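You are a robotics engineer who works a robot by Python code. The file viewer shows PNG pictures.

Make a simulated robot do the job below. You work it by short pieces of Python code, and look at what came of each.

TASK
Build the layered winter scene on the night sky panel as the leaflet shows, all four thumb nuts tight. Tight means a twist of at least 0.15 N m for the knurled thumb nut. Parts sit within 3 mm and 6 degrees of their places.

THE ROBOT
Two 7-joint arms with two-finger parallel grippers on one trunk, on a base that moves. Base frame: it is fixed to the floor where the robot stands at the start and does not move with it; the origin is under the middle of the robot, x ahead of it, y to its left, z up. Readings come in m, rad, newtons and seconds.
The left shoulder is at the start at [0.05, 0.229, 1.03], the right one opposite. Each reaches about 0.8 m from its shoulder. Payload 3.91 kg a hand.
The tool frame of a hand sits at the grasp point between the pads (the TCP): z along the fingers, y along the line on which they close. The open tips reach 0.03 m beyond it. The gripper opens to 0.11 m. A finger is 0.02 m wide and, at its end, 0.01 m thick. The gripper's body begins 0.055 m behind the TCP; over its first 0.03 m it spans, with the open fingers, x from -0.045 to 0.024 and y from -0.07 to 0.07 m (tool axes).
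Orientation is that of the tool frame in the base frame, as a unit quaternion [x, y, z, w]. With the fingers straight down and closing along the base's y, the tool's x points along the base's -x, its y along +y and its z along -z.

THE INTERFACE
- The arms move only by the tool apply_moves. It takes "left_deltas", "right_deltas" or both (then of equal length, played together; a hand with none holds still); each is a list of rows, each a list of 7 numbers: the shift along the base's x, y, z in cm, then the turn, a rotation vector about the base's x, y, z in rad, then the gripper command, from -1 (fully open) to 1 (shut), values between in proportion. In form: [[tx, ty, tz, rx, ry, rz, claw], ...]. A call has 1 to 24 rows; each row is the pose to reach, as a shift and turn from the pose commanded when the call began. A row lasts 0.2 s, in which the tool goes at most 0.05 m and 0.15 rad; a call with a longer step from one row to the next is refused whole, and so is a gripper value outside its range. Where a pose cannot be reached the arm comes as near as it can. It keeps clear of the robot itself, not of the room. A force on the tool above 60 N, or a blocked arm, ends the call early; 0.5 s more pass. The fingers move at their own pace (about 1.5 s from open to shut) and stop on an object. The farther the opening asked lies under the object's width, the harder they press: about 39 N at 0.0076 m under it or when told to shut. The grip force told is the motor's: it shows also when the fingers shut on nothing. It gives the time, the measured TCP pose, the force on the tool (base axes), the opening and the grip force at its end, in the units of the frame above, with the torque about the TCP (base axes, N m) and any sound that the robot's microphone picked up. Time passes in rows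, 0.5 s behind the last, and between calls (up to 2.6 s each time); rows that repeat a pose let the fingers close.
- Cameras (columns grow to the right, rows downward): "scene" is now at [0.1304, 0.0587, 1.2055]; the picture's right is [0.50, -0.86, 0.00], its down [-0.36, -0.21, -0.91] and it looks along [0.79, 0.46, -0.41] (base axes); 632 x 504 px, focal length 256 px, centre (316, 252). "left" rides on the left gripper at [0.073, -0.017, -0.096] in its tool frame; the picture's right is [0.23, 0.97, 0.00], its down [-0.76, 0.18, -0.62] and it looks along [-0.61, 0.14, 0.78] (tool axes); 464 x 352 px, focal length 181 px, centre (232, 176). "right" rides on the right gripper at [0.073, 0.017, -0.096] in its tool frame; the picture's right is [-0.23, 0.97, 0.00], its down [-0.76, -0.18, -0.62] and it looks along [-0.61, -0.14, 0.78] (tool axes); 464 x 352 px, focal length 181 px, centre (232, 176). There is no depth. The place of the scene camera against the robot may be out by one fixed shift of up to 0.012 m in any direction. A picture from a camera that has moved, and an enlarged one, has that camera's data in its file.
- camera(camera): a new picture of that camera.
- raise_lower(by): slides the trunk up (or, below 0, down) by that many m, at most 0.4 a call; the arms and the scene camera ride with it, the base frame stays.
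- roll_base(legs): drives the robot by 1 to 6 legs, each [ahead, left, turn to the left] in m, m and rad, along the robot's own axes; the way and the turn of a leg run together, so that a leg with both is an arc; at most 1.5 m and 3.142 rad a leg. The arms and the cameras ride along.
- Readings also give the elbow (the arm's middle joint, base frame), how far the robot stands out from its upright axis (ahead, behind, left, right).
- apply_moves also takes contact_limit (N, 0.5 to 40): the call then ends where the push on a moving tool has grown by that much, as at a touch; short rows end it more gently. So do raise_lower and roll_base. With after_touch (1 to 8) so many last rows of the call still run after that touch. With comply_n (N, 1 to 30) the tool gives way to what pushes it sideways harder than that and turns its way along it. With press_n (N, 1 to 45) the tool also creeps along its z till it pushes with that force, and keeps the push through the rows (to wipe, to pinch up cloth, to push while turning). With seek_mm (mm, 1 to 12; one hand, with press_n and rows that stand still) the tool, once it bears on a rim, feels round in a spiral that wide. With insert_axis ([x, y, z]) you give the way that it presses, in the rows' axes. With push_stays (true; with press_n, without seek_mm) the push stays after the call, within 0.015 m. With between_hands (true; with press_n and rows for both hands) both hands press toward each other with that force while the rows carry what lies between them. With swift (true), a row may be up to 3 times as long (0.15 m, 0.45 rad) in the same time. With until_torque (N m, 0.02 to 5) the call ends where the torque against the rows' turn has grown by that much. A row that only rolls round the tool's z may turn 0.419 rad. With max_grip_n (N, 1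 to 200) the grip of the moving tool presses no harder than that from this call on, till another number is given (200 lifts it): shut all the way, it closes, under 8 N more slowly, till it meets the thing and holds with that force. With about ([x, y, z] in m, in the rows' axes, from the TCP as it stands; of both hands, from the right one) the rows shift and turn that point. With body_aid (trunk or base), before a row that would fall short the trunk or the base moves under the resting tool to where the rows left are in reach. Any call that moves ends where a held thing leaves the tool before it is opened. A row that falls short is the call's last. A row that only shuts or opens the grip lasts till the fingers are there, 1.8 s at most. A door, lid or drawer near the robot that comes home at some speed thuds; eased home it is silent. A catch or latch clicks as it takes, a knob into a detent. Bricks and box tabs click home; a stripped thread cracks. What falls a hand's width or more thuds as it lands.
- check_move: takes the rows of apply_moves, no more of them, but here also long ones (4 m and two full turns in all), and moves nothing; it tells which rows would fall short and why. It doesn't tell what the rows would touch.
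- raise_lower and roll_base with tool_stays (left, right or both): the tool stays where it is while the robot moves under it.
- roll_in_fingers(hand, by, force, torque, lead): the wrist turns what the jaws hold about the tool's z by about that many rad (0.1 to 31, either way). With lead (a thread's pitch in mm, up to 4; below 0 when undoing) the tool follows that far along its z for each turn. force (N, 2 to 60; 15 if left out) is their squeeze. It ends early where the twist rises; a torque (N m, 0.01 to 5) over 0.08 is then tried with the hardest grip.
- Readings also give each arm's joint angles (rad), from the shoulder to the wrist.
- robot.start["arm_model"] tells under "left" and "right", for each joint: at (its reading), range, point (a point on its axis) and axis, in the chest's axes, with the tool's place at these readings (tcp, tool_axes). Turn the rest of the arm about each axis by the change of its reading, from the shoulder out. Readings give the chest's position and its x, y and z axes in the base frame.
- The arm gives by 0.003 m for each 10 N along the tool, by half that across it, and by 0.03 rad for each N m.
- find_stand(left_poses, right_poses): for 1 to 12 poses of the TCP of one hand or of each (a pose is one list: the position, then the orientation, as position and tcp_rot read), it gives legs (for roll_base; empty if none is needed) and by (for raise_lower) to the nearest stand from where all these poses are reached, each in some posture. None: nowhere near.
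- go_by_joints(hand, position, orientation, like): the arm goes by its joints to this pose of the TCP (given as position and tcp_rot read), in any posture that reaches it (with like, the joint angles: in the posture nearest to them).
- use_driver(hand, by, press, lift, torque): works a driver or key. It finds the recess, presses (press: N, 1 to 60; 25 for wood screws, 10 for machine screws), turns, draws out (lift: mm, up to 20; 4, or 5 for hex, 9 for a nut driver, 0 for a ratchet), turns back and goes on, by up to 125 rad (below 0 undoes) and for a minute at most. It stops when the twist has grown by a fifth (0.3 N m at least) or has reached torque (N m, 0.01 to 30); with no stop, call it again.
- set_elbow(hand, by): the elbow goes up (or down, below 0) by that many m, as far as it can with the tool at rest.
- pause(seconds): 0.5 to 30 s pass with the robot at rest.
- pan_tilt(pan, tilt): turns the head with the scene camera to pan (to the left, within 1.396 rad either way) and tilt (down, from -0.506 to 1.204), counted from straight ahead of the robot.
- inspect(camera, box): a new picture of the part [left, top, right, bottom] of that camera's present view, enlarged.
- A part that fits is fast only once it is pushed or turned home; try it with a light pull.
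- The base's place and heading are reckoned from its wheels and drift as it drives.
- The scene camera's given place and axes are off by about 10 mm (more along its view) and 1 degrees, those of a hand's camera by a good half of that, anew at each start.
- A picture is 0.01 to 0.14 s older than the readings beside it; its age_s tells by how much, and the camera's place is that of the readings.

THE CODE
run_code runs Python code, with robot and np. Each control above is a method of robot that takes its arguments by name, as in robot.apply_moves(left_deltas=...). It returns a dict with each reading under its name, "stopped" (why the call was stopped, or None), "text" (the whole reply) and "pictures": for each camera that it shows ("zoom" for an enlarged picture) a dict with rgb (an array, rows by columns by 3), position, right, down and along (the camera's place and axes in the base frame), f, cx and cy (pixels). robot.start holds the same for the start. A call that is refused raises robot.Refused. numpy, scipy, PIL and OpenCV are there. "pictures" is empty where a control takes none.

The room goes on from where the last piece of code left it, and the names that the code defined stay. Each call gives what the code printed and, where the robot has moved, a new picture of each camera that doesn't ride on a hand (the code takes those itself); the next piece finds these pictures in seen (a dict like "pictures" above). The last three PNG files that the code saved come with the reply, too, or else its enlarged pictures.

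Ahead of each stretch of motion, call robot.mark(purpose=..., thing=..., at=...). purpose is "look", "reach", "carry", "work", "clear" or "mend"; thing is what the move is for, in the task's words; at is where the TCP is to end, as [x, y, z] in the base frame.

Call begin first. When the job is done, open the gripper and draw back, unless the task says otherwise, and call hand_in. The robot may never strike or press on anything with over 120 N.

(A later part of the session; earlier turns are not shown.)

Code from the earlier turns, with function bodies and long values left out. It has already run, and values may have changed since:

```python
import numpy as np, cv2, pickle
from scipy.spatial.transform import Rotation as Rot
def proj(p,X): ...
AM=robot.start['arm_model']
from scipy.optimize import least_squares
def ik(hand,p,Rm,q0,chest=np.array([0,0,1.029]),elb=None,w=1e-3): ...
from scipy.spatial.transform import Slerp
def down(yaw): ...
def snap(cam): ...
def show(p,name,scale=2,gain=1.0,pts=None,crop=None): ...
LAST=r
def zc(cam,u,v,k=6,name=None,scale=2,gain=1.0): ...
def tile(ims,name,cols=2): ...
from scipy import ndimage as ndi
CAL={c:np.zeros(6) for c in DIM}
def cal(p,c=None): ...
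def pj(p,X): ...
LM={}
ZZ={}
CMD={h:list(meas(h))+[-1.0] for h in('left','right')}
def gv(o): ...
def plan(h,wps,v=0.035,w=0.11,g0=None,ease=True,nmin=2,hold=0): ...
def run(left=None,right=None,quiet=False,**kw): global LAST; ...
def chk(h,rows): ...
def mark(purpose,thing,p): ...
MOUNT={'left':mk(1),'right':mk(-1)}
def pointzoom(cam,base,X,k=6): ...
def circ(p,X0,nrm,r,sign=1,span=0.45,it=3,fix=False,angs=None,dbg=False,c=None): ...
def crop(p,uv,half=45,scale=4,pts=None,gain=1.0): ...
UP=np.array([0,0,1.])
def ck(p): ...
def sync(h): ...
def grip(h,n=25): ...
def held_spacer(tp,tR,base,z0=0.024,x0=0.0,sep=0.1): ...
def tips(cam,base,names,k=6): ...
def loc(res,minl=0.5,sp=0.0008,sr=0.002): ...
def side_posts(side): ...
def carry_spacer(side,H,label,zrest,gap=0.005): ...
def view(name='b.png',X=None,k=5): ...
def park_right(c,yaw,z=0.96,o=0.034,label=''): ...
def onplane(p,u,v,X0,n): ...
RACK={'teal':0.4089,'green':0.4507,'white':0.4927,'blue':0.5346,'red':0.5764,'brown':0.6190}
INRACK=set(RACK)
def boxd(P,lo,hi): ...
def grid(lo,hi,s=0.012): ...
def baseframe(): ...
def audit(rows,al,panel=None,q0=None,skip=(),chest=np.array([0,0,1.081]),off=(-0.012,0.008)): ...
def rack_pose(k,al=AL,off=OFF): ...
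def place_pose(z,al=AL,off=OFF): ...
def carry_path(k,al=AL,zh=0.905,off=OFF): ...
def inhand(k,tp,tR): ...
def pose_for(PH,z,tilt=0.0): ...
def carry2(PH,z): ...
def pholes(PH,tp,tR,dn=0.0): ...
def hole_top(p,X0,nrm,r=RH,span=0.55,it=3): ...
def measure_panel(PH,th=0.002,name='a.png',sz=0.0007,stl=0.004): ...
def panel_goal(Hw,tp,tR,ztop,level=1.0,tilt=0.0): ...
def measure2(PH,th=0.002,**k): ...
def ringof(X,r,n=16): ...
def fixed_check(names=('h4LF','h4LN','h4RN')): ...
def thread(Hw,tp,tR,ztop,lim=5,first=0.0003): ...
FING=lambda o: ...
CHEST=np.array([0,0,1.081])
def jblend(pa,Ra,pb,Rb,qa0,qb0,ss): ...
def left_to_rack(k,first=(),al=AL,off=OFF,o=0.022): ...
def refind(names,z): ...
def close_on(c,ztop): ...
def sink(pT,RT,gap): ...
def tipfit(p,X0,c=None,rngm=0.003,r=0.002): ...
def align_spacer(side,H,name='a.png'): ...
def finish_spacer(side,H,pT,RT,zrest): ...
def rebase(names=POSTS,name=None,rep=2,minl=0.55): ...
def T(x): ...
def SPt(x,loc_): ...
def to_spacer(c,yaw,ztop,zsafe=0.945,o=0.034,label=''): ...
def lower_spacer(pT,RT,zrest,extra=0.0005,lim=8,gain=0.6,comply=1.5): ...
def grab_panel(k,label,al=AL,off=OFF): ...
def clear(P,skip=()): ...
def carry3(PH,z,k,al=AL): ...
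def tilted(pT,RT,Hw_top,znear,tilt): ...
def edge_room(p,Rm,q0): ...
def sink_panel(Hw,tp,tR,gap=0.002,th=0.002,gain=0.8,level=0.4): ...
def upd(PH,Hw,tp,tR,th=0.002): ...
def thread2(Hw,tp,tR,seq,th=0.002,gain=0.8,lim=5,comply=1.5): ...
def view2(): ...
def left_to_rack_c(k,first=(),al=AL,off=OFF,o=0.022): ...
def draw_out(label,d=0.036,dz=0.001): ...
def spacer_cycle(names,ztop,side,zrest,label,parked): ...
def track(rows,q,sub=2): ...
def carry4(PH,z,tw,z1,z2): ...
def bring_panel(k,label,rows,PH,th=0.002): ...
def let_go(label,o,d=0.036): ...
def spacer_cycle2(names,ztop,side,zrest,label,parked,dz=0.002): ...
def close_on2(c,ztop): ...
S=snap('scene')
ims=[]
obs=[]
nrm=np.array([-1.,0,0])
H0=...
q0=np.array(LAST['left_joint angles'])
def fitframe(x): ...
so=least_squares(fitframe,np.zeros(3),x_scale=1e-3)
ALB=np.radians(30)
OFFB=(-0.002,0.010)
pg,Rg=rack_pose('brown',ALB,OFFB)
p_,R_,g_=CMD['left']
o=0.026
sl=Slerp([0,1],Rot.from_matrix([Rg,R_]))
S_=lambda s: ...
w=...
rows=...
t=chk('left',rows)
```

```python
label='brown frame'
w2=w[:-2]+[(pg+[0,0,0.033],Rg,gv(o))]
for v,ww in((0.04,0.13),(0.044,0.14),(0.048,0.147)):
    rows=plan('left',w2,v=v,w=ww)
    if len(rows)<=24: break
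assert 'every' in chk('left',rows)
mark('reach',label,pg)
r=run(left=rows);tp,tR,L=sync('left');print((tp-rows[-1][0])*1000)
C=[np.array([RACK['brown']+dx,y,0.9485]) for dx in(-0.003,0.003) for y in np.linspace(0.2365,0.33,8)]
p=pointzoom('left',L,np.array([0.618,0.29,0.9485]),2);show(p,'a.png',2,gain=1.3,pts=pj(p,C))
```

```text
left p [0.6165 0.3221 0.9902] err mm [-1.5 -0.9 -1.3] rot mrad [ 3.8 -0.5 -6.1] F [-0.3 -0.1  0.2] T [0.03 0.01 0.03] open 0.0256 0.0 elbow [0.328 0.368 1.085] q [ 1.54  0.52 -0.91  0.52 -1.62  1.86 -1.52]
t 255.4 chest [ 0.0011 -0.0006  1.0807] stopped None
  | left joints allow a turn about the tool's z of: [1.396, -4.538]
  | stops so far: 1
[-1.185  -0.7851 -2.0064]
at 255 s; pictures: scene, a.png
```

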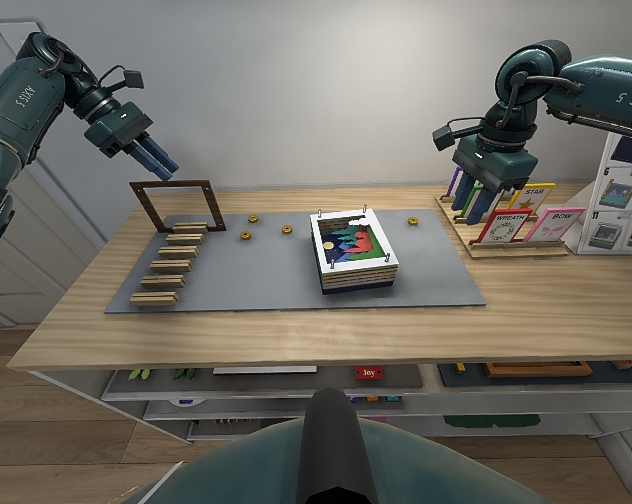

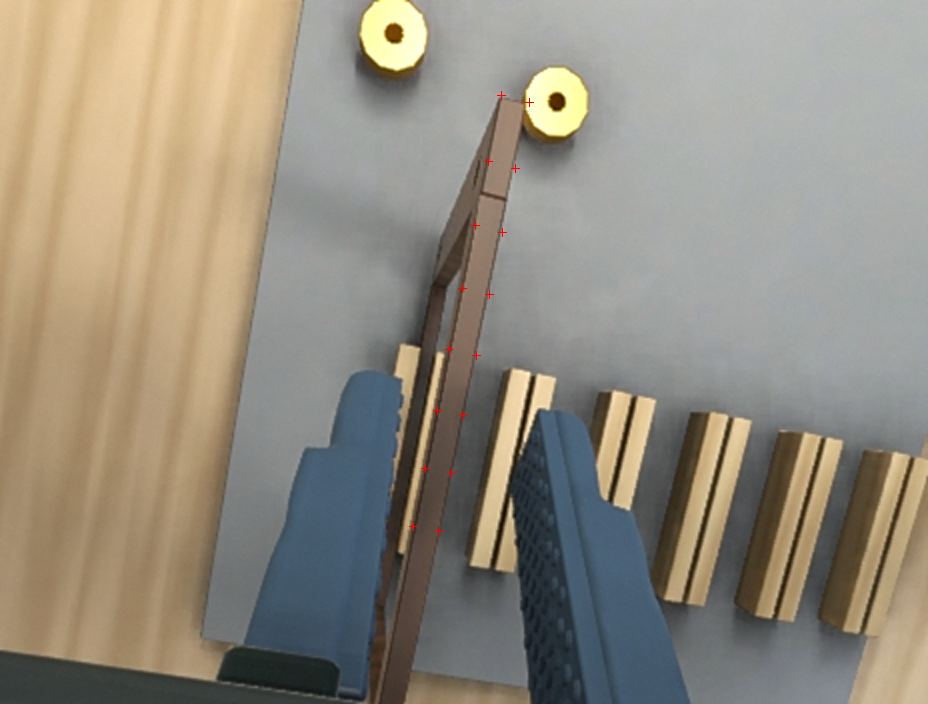

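```python
sync('left');mark('reach',label,pg)
rows=plan('left',[(pg,Rg,gv(0.026))],v=0.02);rows+=[(pg,Rg,gv(0.02))]+[(pg,Rg,1.0)]*3
r=run(left=rows);tp,tR,_=sync('left');print('off',((tp-pg)*1000).round(1),(Rot.from_matrix(tR@Rg.T).as_rotvec()*1000).round(1))
PH=inhand('brown',tp,tR);TH=0.005
def carry2b(PH,z):
    pg,Rg,_=CMD['left'];pp,Rp=pose_for(PH,z);sl=Slerp([0,1],Rot.from_matrix([Rg,Rp]));S_=lambda s:sl(s).as_matrix()
    return [(pg+[0,0,0.028],Rg,1),(pg+[-0.012,-0.02,0.052],Rg,1),(np.array([0.565,0.17,1.04]),Rg,1),(np.array([0.535,0.09,1.055]),S_(0.35),1),(np.array([pp[0]+0.008,0.028,1.015]),S_(0.8),1),(np.array([pp[0],pp[1],0.95]),Rp,1),(pp,Rp,1)]
wp=carry2b(PH,ZZ['ztip']+TH/2+0.008)
for v,ww in((0.04,0.13),(0.044,0.14),(0.048,0.147)):
    rows=plan('left',wp,v=v,w=ww)
    if len(rows)<=24: break
print(len(rows),chk('left',rows));audit(rows,ALB,True,skip=('brown',),off=(OFFB[0],0.009))
print(track(rows,np.array(LAST['left_joint angles'])))
print([np.round(min(X[2] for X in pholes(PH,p,Rm).values())-0.0195,3) for p,Rm,g in rows])
```

```text
left p [0.6173 0.3236 0.9592] err mm [-0.7  0.6  0.7] rot mrad [ 4.7 -7.9  0.5] F [ 0.7  0.4 -0.5] T [ 0.01 -0.02  0.  ] open 0.0049 38.9 elbow [0.324 0.378 1.068] q [ 1.46  0.55 -0.91  0.57 -1.61  1.8  -1.52]
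t 258.0 chest [ 0.0011 -0.0006  1.0807] stopped None
  | left joints allow a turn about the tool's z of: [1.396, -4.538]
  | stops so far: 1
off [0.5 1.2 1.7] [ 3.6 -3.7  3.2]
24 every row is in reach
close: {('panel', 'mat'): (0.0163, 0), ('panel', 'slots'): (0.0022, 0), ('forearm', 'table'): (0.0166, 23), ('panel', 'tNL'): (0.0105, 23), ('panel', 'tNR'): (0.0105, 23), ('panel', 'tFL'): (0.0105, 23), ('panel', 'tFR'): (0.0105, 23)} q [ 0.33  0.46 -0.59  1.94 -2.05  0.4   1.11] elbow [0.159 0.356 0.819]
(array([ 0.3765,  0.508 , -0.6558,  1.9432, -2.0892,  0.3393,  1.1985]), np.float64(0.22673085954712013))
[np.float64(0.824), np.float64(0.848), np.float64(0.866), np.float64(0.874), np.float64(0.883), np.float64(0.889), np.float64(0.887), np.float64(0.887), np.float64(0.889), np.float64(0.894), np.float64(0.9), np.float64(0.904), np.float64(0.906), np.float64(0.91), np.float64(0.915), np.float64(0.922), np.float64(0.93), np.float64(0.939), np.float64(0.945), np.float64(0.94), np.float64(0.935), np.float64(0.93), np.float64(0.902), np.float64(0.888)]
at 258 s; pictures: scene
```

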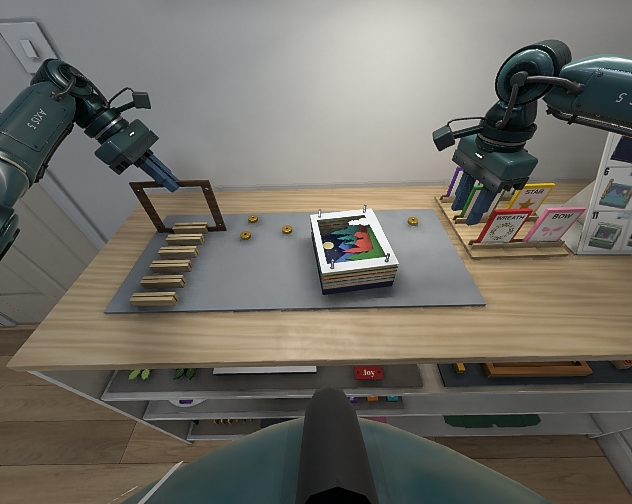

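```python
TH=0.006
wp=carry2b(PH,ZZ['ztip']+TH/2+0.008);pg0=CMD['left'][0]
wp[0]=(pg0+[0,0,0.04],wp[0][1],1);wp[1]=(pg0+[-0.012,-0.03,0.058],wp[1][1],1)
for v,ww in((0.04,0.13),(0.044,0.14),(0.048,0.147)):
    rows=plan('left',wp,v=v,w=ww)
    if len(rows)<=24: break
print(len(rows),[((p-pg0)*1000).round(0).tolist() for p,_,_ in rows[:4]]);assert 'every' in chk('left',rows)
mark('carry',label,pose_for(PH,0.893)[0])
r=run(left=rows);INRACK.discard('brown');assert not r['stopped']
Hw,tp,tR=measure2(PH,TH)
```

```text
24 [[0.0, 0.0, 14.0], [-1.0, -2.0, 41.0], [-14.0, -37.0, 59.0], [-28.0, -77.0, 66.0]]
left p [0.4932 0.0192 0.9069] err mm [-2.6 -2.6 -0.9] rot mrad [ 3.  -1.1 -4.2] F [ 0.4 -0.1 -0.3] T [0.   0.01 0.02] open 0.0049 39.2 elbow [0.172 0.374 0.832] q [ 0.39  0.53 -0.69  1.96 -2.15  0.32  1.27]
t 263.3 chest [ 0.0011 -0.0006  1.0804] stopped None
  | left joints allow a turn about the tool's z of: [5.061, -2.269]
  | stops so far: 1
inl [0.99, 0.96, 0.97, 0.92] r [3.72, 3.68, 3.62, 3.58]
free [-2.13  1.13 -1.37  3.1  -2.16 -3.14] res 0.05 | prior [-2.14  1.14 -1.35  3.1  -2.11 -3.15] res 0.06
  tNL [-2.91 -0.85 12.01]  free [-2.89 -0.85 11.99]
  tNR [-3.33 -0.9  11.38]  free [-3.31 -0.91 11.36]
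  tFL [-2.82 -1.48 11.94]  free [-2.81 -1.48 11.93]
  tFR [-3.24 -1.54 11.31]  free [-3.23 -1.54 11.3 ]
at 263 s; pictures: scene, a.png
```

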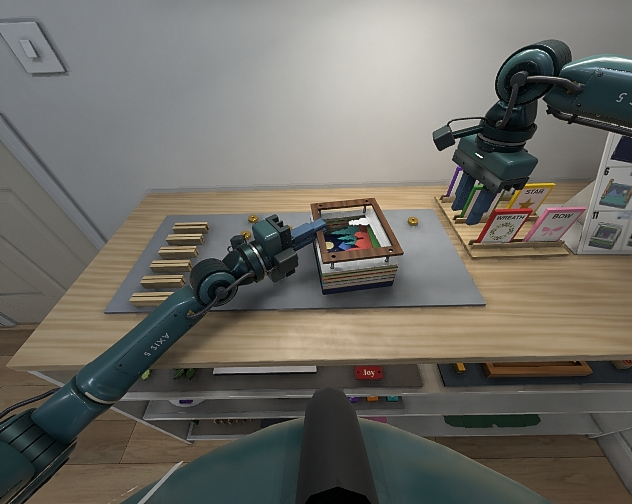

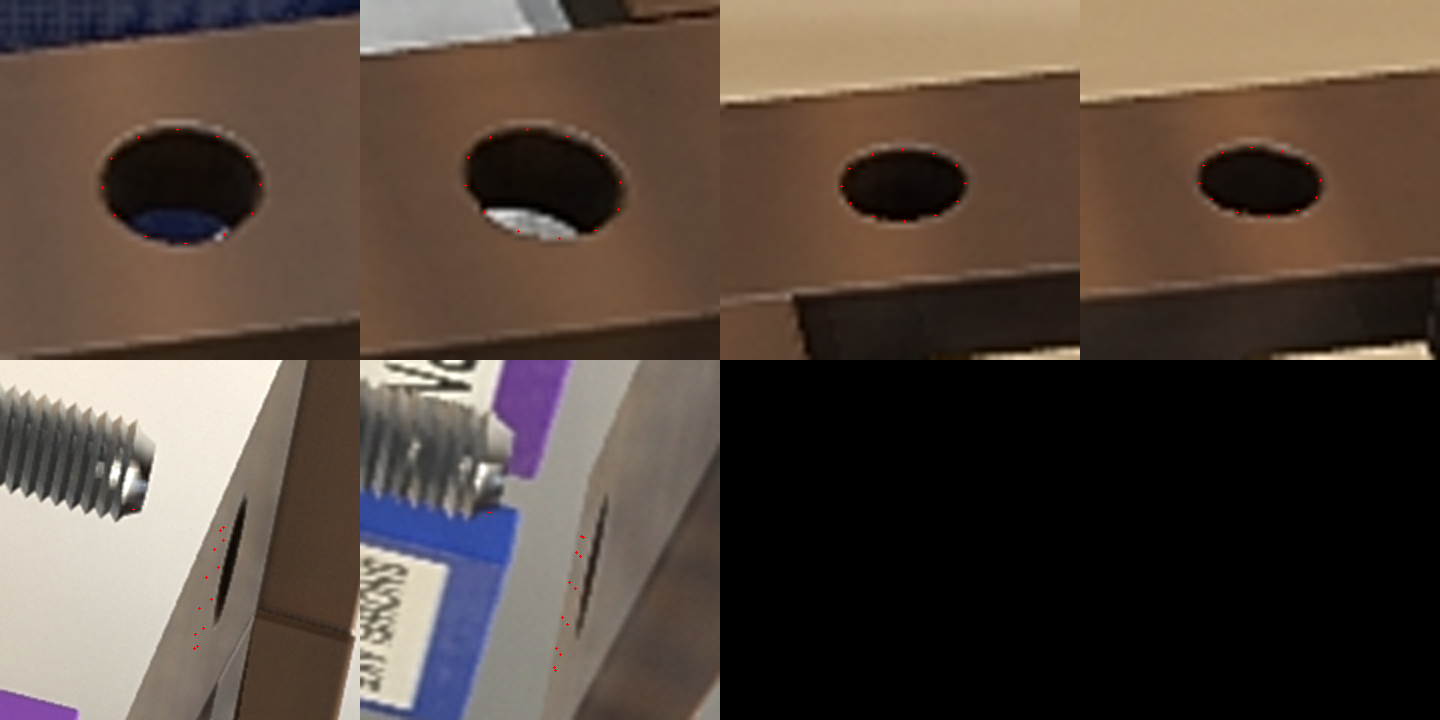

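```python
PH=upd(PH,Hw,tp,tR,TH);sink_panel(Hw,tp,tR,th=TH,gain=0.85);Hw,tp,tR=measure2(PH,TH)
c,Rv,Uv=baseframe()
# lower finger against the white panel's top bar for candidate end poses
pT,RT=panel_goal(Hw,tp,tR,ZZ['ztip'],level=0.0)
sgn=-np.sign(RT[2,1])
for z,t in[(0.897,0.03),(0.896,0.05),(0.8955,0.06),(0.895,0.06)]:
    p,Rm=tilted(pT,RT,ZZ['ztip'],z,t)
    F=p+grid([-0.01,0,0.002],[0.01,0.0001,0.03],0.001)@Rm.T+Rm[:,1]*sgn*(0.003+0.010)
    u=(F-c)@Uv;m=(u>0.0575)&(u<0.0695)
    G=p+grid([-0.01,0,-0.03],[0.01,0.0001,0.002],0.001)@Rm.T
    print(z,t,'finger over white',round((F[m,2].min()-0.8786)*1000,1),'thick part outside by',round(((G-c)@Uv).min()*1000-69.5,1),'far edge',round((z-TH-0.1195*t-0.8786)*1000,1),edge_room(p,Rm,np.array(LAST['left_joint angles']))[1:3])
```

```text
inl [1.0, 0.97, 0.99, 0.92] r [3.72, 3.68, 3.59, 3.58]
free [ 0.54  0.2  -1.2   2.24 -1.13 -4.39] res 0.04 | prior [ 0.53  0.2  -1.19  2.24 -1.09 -4.39] res 0.04
  tNL [1.59 0.29 8.45]  free [1.6  0.29 8.43]
  tNR [1.97 0.35 8.53]  free [1.99 0.35 8.52]
  tFL [1.5  0.88 8.29]  free [1.52 0.87 8.28]
  tFR [1.89 0.93 8.37]  free [1.91 0.93 8.36]
0.897 0.03 finger over white 3.6 thick part outside by 3.3 far edge 8.8 (0.0677, 0.0173)
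0.896 0.05 finger over white 2.7 thick part outside by 3.2 far edge 5.4 (0.0687, 0.0176)
0.8955 0.06 finger over white 2.3 thick part outside by 3.2 far edge 3.7 (0.0692, 0.0178)
0.895 0.06 finger over white 1.8 thick part outside by 3.2 far edge 3.2 (0.069, 0.0173)
at 264 s; pictures: scene, a.png
```

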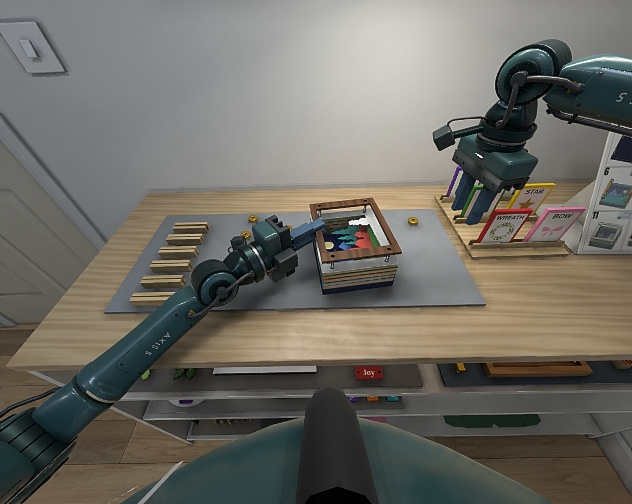

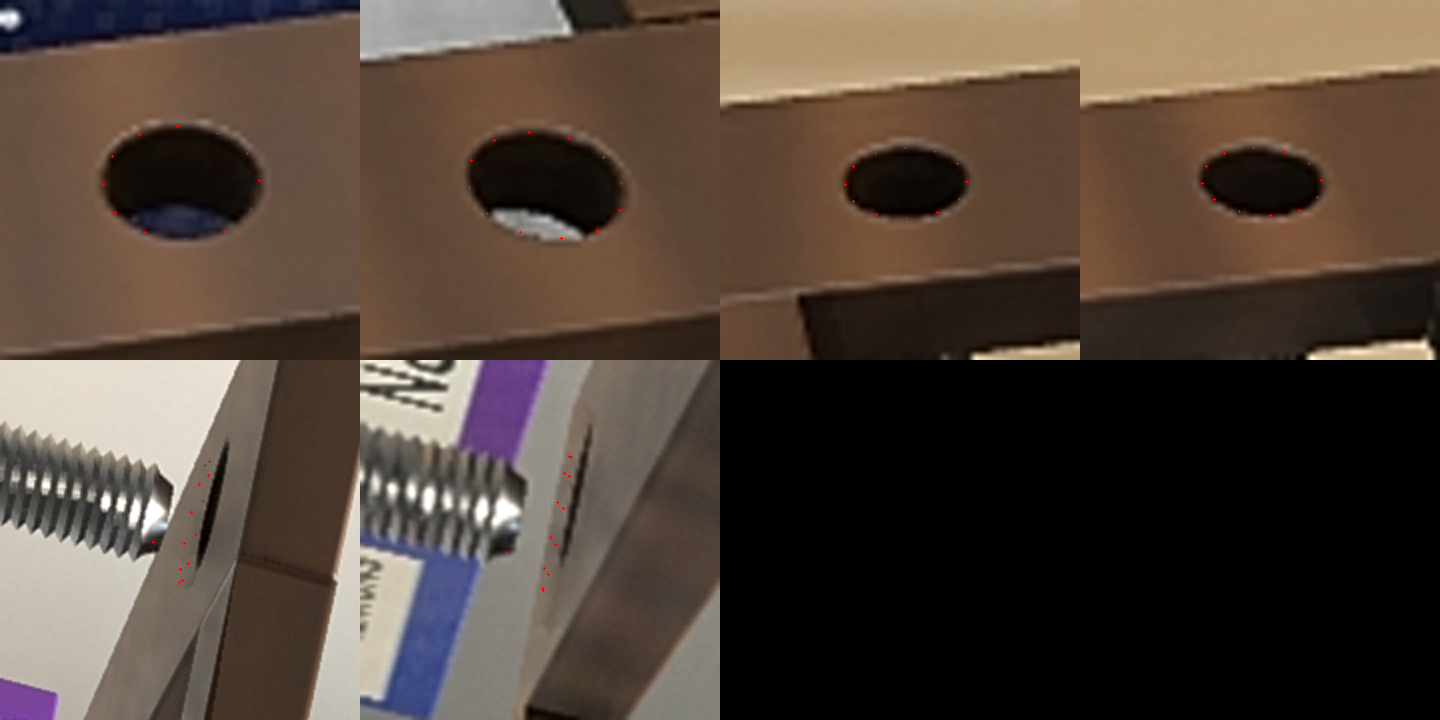

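```python
r=thread2(Hw,tp,tR,[(0.8975,0.025),(0.8958,0.05)],TH,gain=0.8)
view2()
```

```text
left p [0.4956 0.0195 0.8945] err mm [-1.8 -1.  -0.7] rot mrad [ 1.5 -3.9 -7.1] F [-0.4  0.3  0. ] T [0.   0.03 0.04] open 0.0048 38.8 elbow [0.17  0.377 0.833] q [ 0.39  0.53 -0.7   1.94 -2.15  0.33  1.25]
t 265.5 chest [ 0.0012 -0.0006  1.0804] stopped None
  | left joints allow a turn about the tool's z of: [5.061, -2.269]
  | stops so far: 1
left to go [ 0.1 -0.2  0. ] rot [ 1.2 -3.  -3.1]
at 266 s; pictures: scene, b.png, a.png
```

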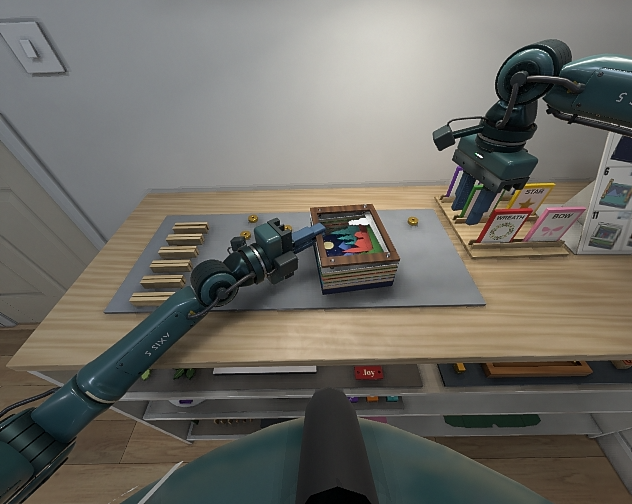

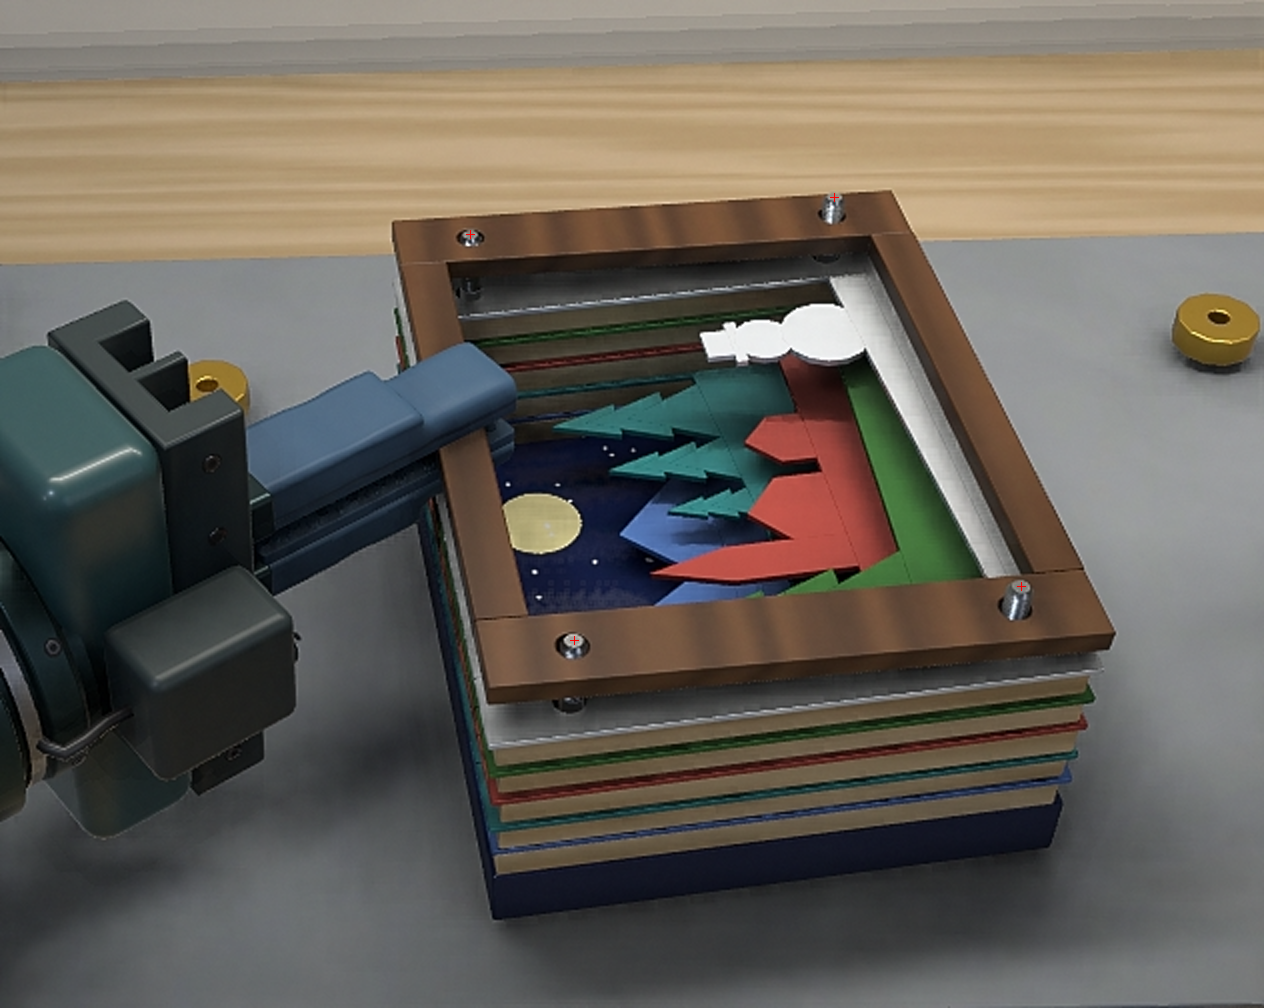

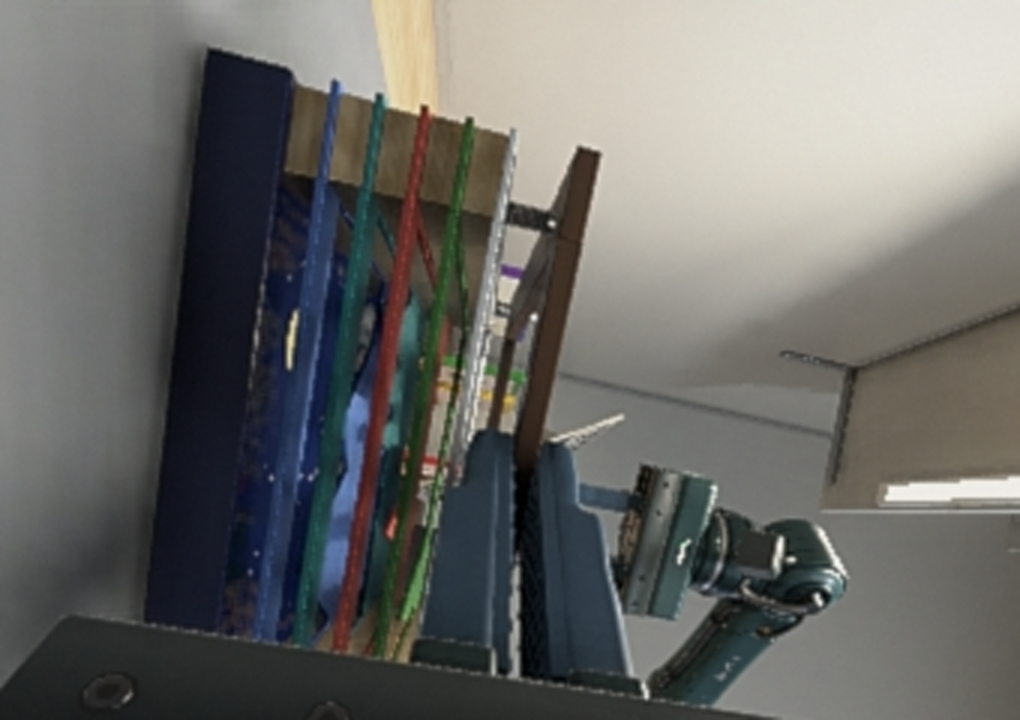

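```python
r=let_go(label,0.0095);print(r['text'][-300:]);sync('left');view2();rebase()
```

```text
trunk travel left (down, up): [-0.301, 0.202]
robot x, y, heading: [0.2813, 0.1139, 0.403]
stands out: [0.565, 0.295, 0.478, 0.512]
chest position: [0.281, 0.1131, 1.0804]
chest axes: [[0.9188, 0.3947, 0.0], [-0.3947, 0.9188, 0.0001], [0.0, -0.0001, 1.0]]
head pan, tilt: [0.0, 0.799]
stops so far: 1
base moved [ 0.04 -0.05] -0.6 mrad; res {'tNL': [0.0, 0.05], 'tNR': [0.03, 0.01], 'tFR': [0.06, -0.09], 'tFL': [-0.09, 0.03]}
at 268 s; pictures: scene, b.png, a.png
```

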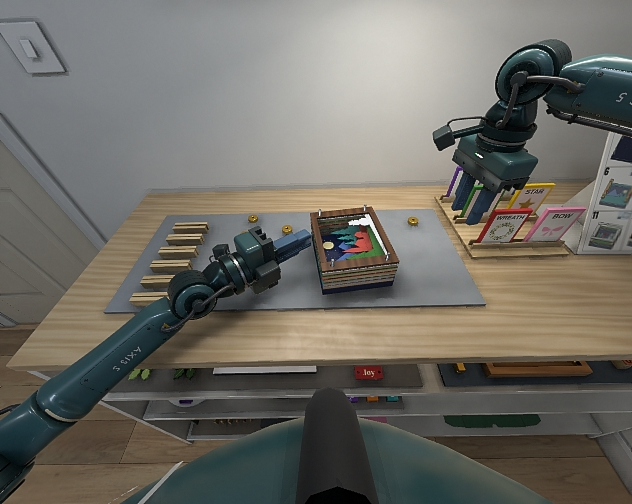

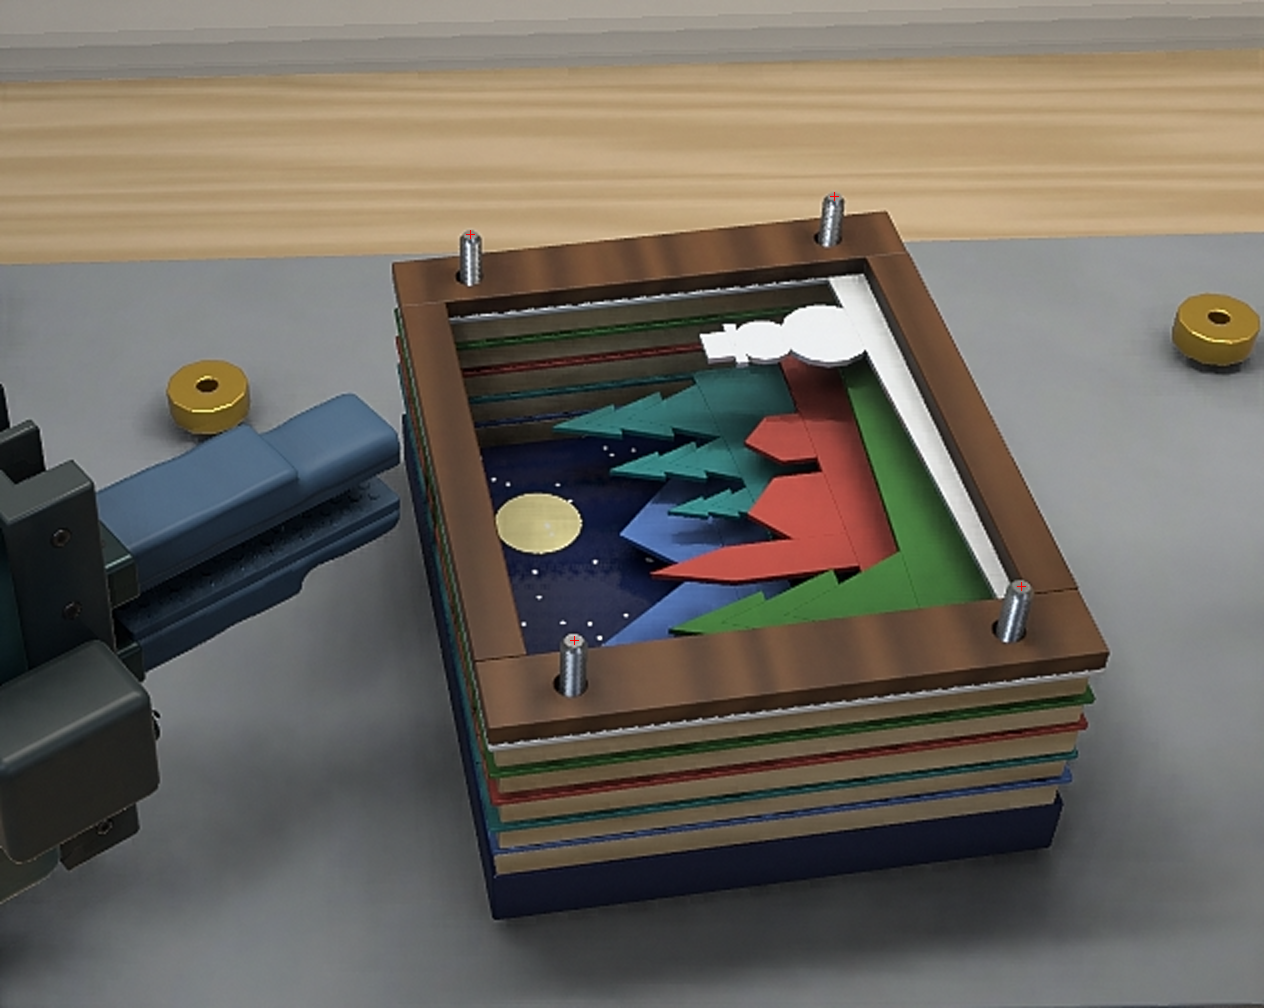

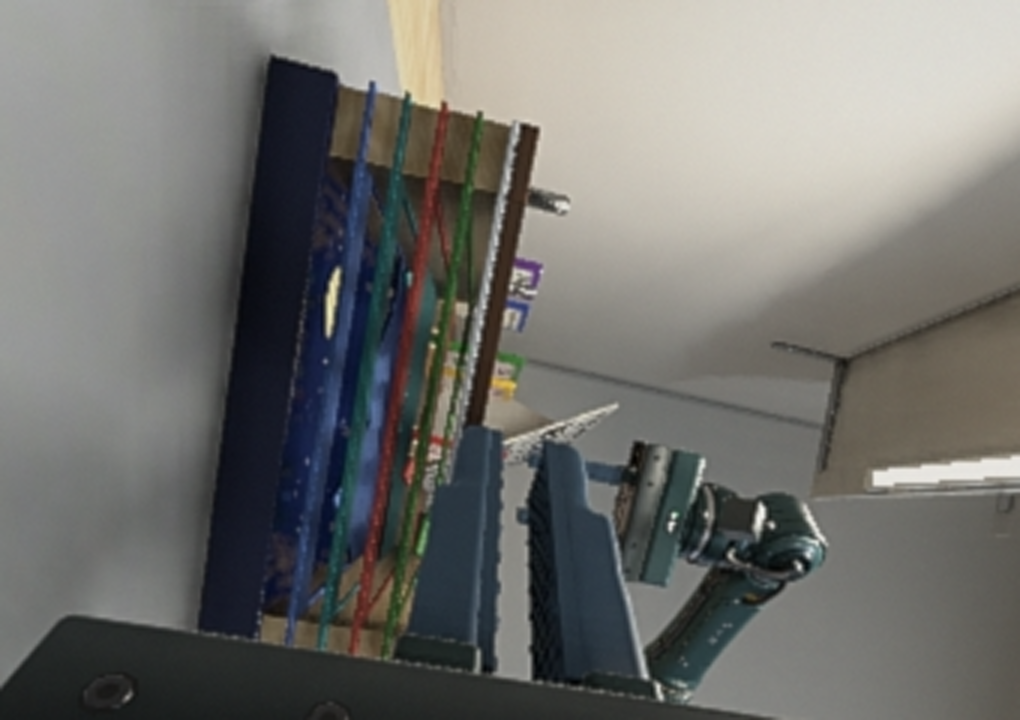

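```python
S=snap('scene');ims=[]
for n in('n1','n2','n3','n4'):
    p=pointzoom('scene',S,LM[n]);ims.append(crop(p,pj(p,LM[n]-[0,0,0.005]),55,4,pj(p,[LM[n]]),1.3))
tile(ims,'a.png',4)
p=zc('scene',600,205,6);show(p,'b.png',2,gain=1.2)
L=snap('left');show(L,'c.png',2,pts=pj(L,[LM['n1']]))
print(MOUNT,CAL)
```

```text
{'left': (array([ 0.0725, -0.0168, -0.0962]), array([[ 0.2257, -0.7614, -0.6077],
       [ 0.9742,  0.1764,  0.1408],
       [ 0.    , -0.6238,  0.7816]])), 'right': (array([ 0.0725,  0.0168, -0.0962]), array([[-0.2257, -0.7614, -0.6077],
       [ 0.9742, -0.1764, -0.1408],
       [ 0.    , -0.6238,  0.7816]]))} {'scene': array([-0.0034, -0.0026, -0.0057,  0.0073, -0.0141,  0.0201]), 'left': array([-0.0003, -0.004 , -0.002 ,  0.0003,  0.0033, -0.0063]), 'right': array([-0.0033, -0.0004, -0.0105,  0.0048, -0.0005, -0.0022])}
at 268 s; pictures: a.png, b.png, c.png
```

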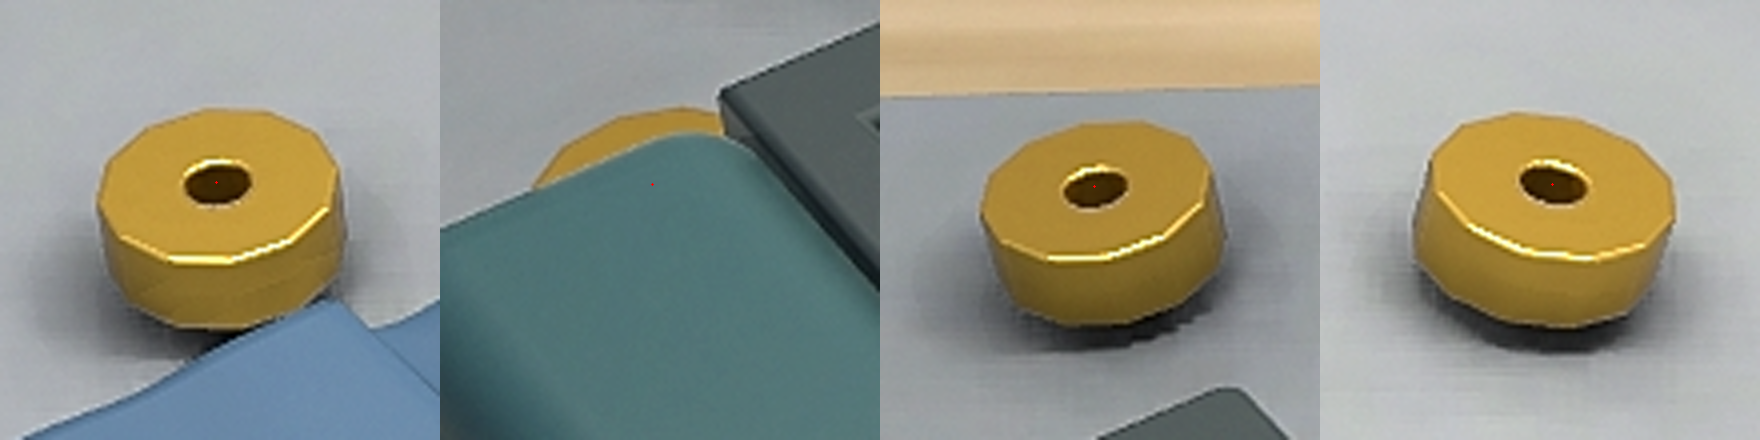

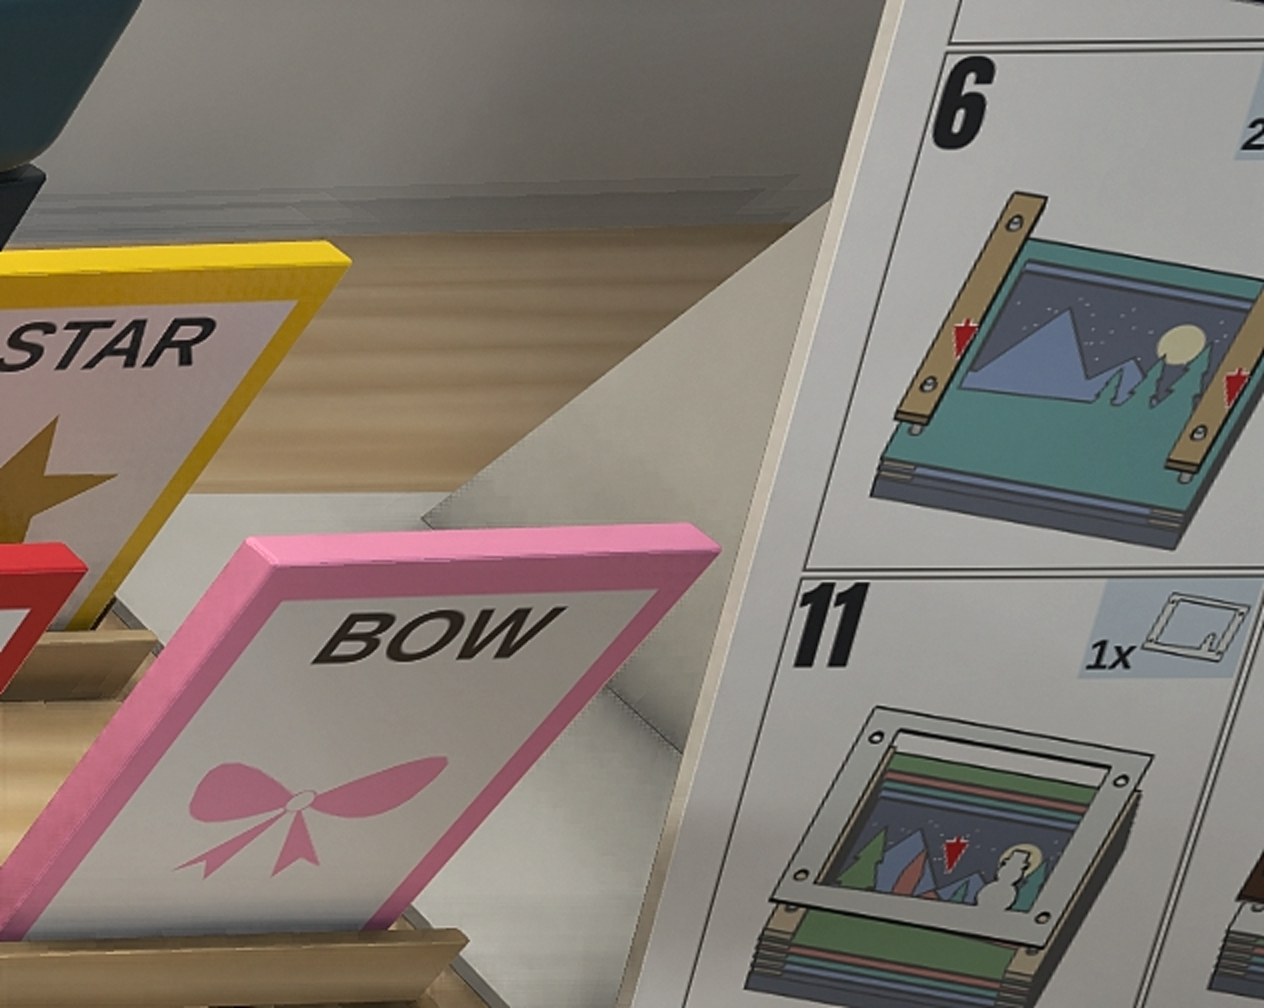

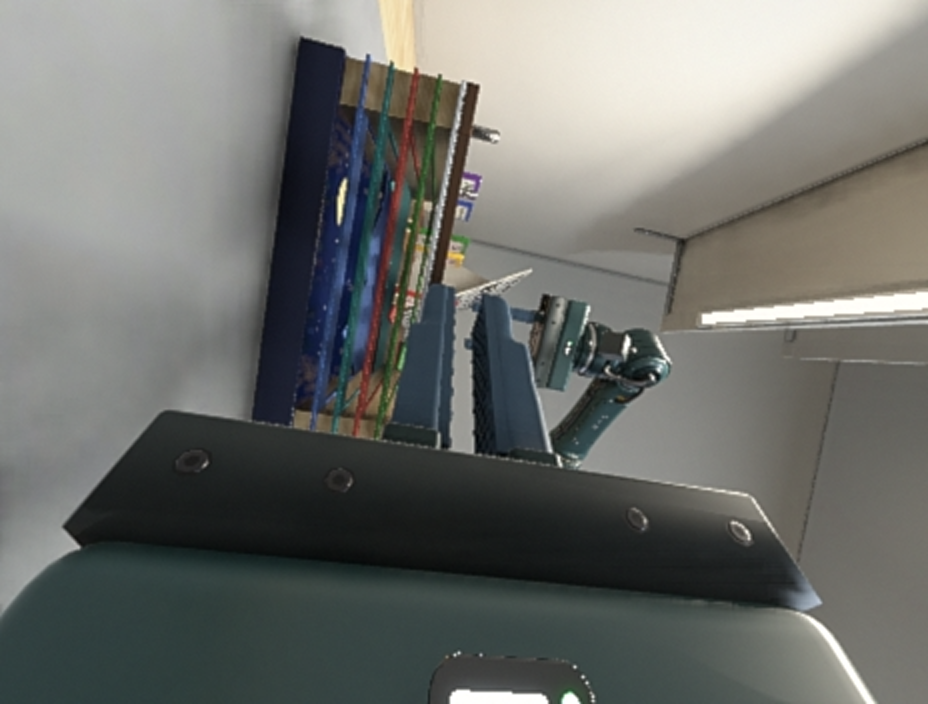

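```python
def gon(X,R,ph,Rm=np.eye(3),m=1):
    a=ph+np.arange(13)*np.pi/6;V=np.stack([np.cos(a),np.sin(a),0*a],1)*R
    P=np.concatenate([V[i]+(V[i+1]-V[i])*((np.arange(m)+(0.5 if m>1 else 0))/m)[:,None] for i in range(12)])
    return X+P@Rm.T
def edge_pts(p,P,N,span=0.0009):
    q=cal(p);img=cv2.GaussianBlur(p['rgb'].astype(np.float32),(0,0),0.6);s=np.linspace(-span,span,41)
    uv=proj(q,P[:,None]+N[:,None]*s[None,:,None]).astype(np.float32)-0.5
    v=cv2.remap(img,uv[...,0],uv[...,1],cv2.INTER_CUBIC,borderMode=cv2.BORDER_REPLICATE)
    yel=(v[...,0]+v[...,1])/2-v[...,2];g=-ndi.gaussian_filter1d(yel,1.5,axis=1,order=1);j=g[:,1:-1].argmax(1)+1
    return P+N*s[j][:,None],g[np.arange(len(P)),j]
def nutfit(p,X,R=0.012,hk=0.008,free=False):
    cam=cal(p)['position'];a=circ(p,X,UP,0.003,sign=0,span=0.3);X=a['X'].copy();best=None
    th=np.linspace(0,2*np.pi,144,endpoint=False);N=np.stack([np.cos(th),np.sin(th),0*th],1);d=(X-cam)*[1,1,0];d/=np.linalg.norm(d)
    far=N@d>0.15;near=N@d<-0.15
    E1,w1=edge_pts(p,X+R*N[far],N[far],0.002);E2,w2=edge_pts(p,X-[0,0,hk]+R*N[near],N[near],0.003)
    def rad(P,c,R,ph):
        v=(P-c)[:,:2];a=(np.arctan2(v[:,1],v[:,0])-ph)%(np.pi/6)-np.pi/12;return np.linalg.norm(v,axis=1)*np.cos(a)-R*np.cos(np.pi/12)
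    def lift(P,z): return cam+(P-cam)*((z-cam[2])/(P[:,2]-cam[2]))[:,None]
    for ph in np.radians([0,8,15,23]):
        s=least_squares(lambda x:np.concatenate([rad(E1,X+[x[0],x[1],0],x[2],x[3]),rad(lift(E2,X[2]-x[4]),X+[x[0],x[1],0],x[2],x[3]),x[:2]*0.5])/0.00008,[0,0,R,ph,hk],loss='cauchy',x_scale=[1e-3,1e-3,1e-3,.1,1e-3])
        if best is None or s.cost<best.cost: best=s
    x=best.x;return dict(X=X+[x[0],x[1],0],R=x[2],ph=x[3]%(np.pi/6),hk=x[4],bore=a['r'],cost=best.cost,dx=x[:2])
NUT={};ims=[]
for n in('n1','n3','n4'):
    p=pointzoom('scene',S,LM[n]);a=nutfit(p,LM[n]);NUT[n]=a
    print(n,((a['X']-LM[n])*1000).round(2),'R',round(a['R']*1000,2),'hk',round(a['hk']*1000,2),'bore',round(a['bore']*1000,2),'phase',round(np.degrees(a['ph']),1),round(a['cost'],1),(a['dx']*1000).round(2))
    ims.append(crop(p,pj(p,LM[n]-[0,0,0.005]),45,6,pj(p,np.vstack([gon(a['X'],a['R'],a['ph']),gon(a['X']-[0,0,a['hk']],a['R'],a['ph'])])),1.3))
tile(ims,'a.png',3)
for h in('left','right'): print(h,np.round(AM[h]['range'],2).tolist())
for h,n,z in[('left','n1',0.842),('left','n2',0.842),('left','n3',0.842),('left','tFL',0.92),('left','tNL',0.92),('left','tNR',0.92),('right','n4',0.842),('right','tFR',0.92)]:
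    q0=np.array([1.5,0.4,-1.5,0.9,-1.5,1.5,0])
    for yw in(0,180,-90,90):
        q,e,el=ik(h,np.array([*LM[n][:2],z]),down(np.radians(yw)),q0,chest=CHEST);print(h,n,yw,q.round(2),round(e,4),el.round(3))
```

```text
n1 [-0.24 -0.12  0.  ] R 12.27 hk 8.94 bore 3.24 phase 11.8 75.7 [0.05 0.06]
n3 [-0.32 -0.2   0.  ] R 12.22 hk 8.95 bore 3.16 phase 14.7 79.1 [0.14 0.07]
n4 [-0.01 -0.08  0.  ] R 12.22 hk 9.06 bore 3.21 phase 3.7 77.3 [0.   0.02]
left [[-1.15, 2.97], [-0.4, 2.57], [-2.57, 2.57], [0.03, 2.51], [-2.86, 2.86], [-2.01, 2.01], [-3.0, 3.0]]
right [[-1.15, 2.97], [-0.4, 2.57], [-2.57, 2.57], [0.03, 2.51], [-2.86, 2.86], [-2.01, 2.01], [-3.0, 3.0]]
left n1 0 [ 1.49  0.13 -1.59  0.79 -1.61  1.49  0.66] 0.0 [0.359 0.25  1.056]
left n1 180 [ 1.5   0.13 -1.6   0.79 -1.59  1.49 -2.48] 0.0 [0.359 0.249 1.057]
left n1 -90 [ 1.49  0.13 -1.6   0.79 -1.6   1.49 -0.91] 0.0 [0.359 0.25  1.057]
left n1 90 [ 1.48  0.13 -1.57  0.79 -1.62  1.5   2.23] 0.0 [0.359 0.249 1.054]
left n2 0 [ 1.49  0.44 -1.58  1.08 -1.62  1.49  0.64] 0.0 [0.338 0.343 1.056]
left n2 180 [ 1.5   0.44 -1.6   1.08 -1.6   1.48 -2.5 ] 0.0 [0.338 0.343 1.059]
left n2 -90 [ 1.49  0.44 -1.6   1.08 -1.61  1.49 -0.93] 0.0 [0.338 0.343 1.058]
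left n2 90 [ 1.47  0.44 -1.55  1.08 -1.64  1.51  2.21] 0.0 [0.338 0.343 1.053]
left n3 0 [ 1.49  0.07 -1.58  0.33 -1.58  1.49  0.26] 0.0 [0.36  0.231 1.056]
left n3 180 [ 1.49  0.07 -1.58  0.33 -1.58  1.49 -2.88] 0.0001 [0.36  0.231 1.056]
left n3 -90 [ 1.49  0.07 -1.58  0.33 -1.58  1.49 -1.31] 0.0001 [0.36  0.232 1.056]
left n3 90 [ 1.49  0.07 -1.58  0.33 -1.58  1.49  1.83] 0.0 [0.36  0.23  1.056]
left tFL 0 [ 1.62 -0.   -1.56  0.82 -1.54  1.61  0.82] 0.0 [0.36  0.208 1.096]
left tFL 180 [ 1.62 -0.   -1.55  0.82 -1.56  1.62 -2.32] 0.0 [0.36  0.208 1.095]
left tFL -90 [ 1.62 -0.   -1.55  0.82 -1.55  1.62 -0.75] 0.0 [0.36  0.208 1.096]
left tFL 90 [ 1.62 -0.   -1.57  0.82 -1.53  1.61  2.39] 0.0 [0.36  0.208 1.098]
left tNL 0 [ 1.63  0.21 -1.55  1.6  -1.51  1.6   1.39] 0.0 [0.357 0.273 1.101]
left tNL 180 [ 1.6   0.21 -1.52  1.6  -1.54  1.63 -1.75] 0.0 [0.357 0.273 1.092]
left tNL -90 [ 1.61  0.21 -1.53  1.6  -1.53  1.62 -0.17] 0.0 [0.357 0.273 1.095]
left tNL 90 [ 1.69  0.2  -1.62  1.6  -1.45  1.54  2.96] 0.0 [0.356 0.273 1.117]
left tNR 0 [ 1.63 -0.13 -1.56  1.21 -1.52  1.6   1.34] 0.0 [0.354 0.169 1.1  ]
left tNR 180 [ 1.61 -0.13 -1.53  1.21 -1.54  1.62 -1.8 ] 0.0 [0.355 0.169 1.095]
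left tNR -90 [ 1.62 -0.13 -1.54  1.21 -1.53  1.61 -0.23] 0.0 [0.354 0.169 1.097]
left tNR 90 [ 1.67 -0.13 -1.61  1.21 -1.46  1.56  2.91] 0.0 [0.353 0.169 1.111]
right n4 0 [ 1.49  0.37 -1.58  0.75 -1.6   1.49  0.38] 0.0 [ 0.345 -0.323  1.057]
right n4 180 [ 1.49  0.37 -1.59  0.76 -1.59  1.49 -2.76] 0.0 [ 0.345 -0.323  1.058]
right n4 -90 [ 1.49  0.37 -1.57  0.75 -1.6   1.49  1.95] 0.0 [ 0.345 -0.323  1.056]
right n4 90 [ 1.49  0.37 -1.58  0.75 -1.59  1.49 -1.19] 0.0 [ 0.345 -0.323  1.057]
right tFR 0 [ 1.62  0.24 -1.55  0.98 -1.55  1.62  0.73] 0.0 [ 0.356 -0.284  1.095]
right tFR 180 [ 1.61  0.24 -1.54  0.98 -1.56  1.62 -2.41] 0.0 [ 0.356 -0.284  1.094]
right tFR -90 [ 1.62  0.24 -1.57  0.98 -1.54  1.61  2.31] 0.0 [ 0.355 -0.284  1.097]
right tFR 90 [ 1.61  0.24 -1.55  0.98 -1.56  1.62 -0.84] 0.0 [ 0.356 -0.284  1.095]
at 268 s; pictures: a.png
```

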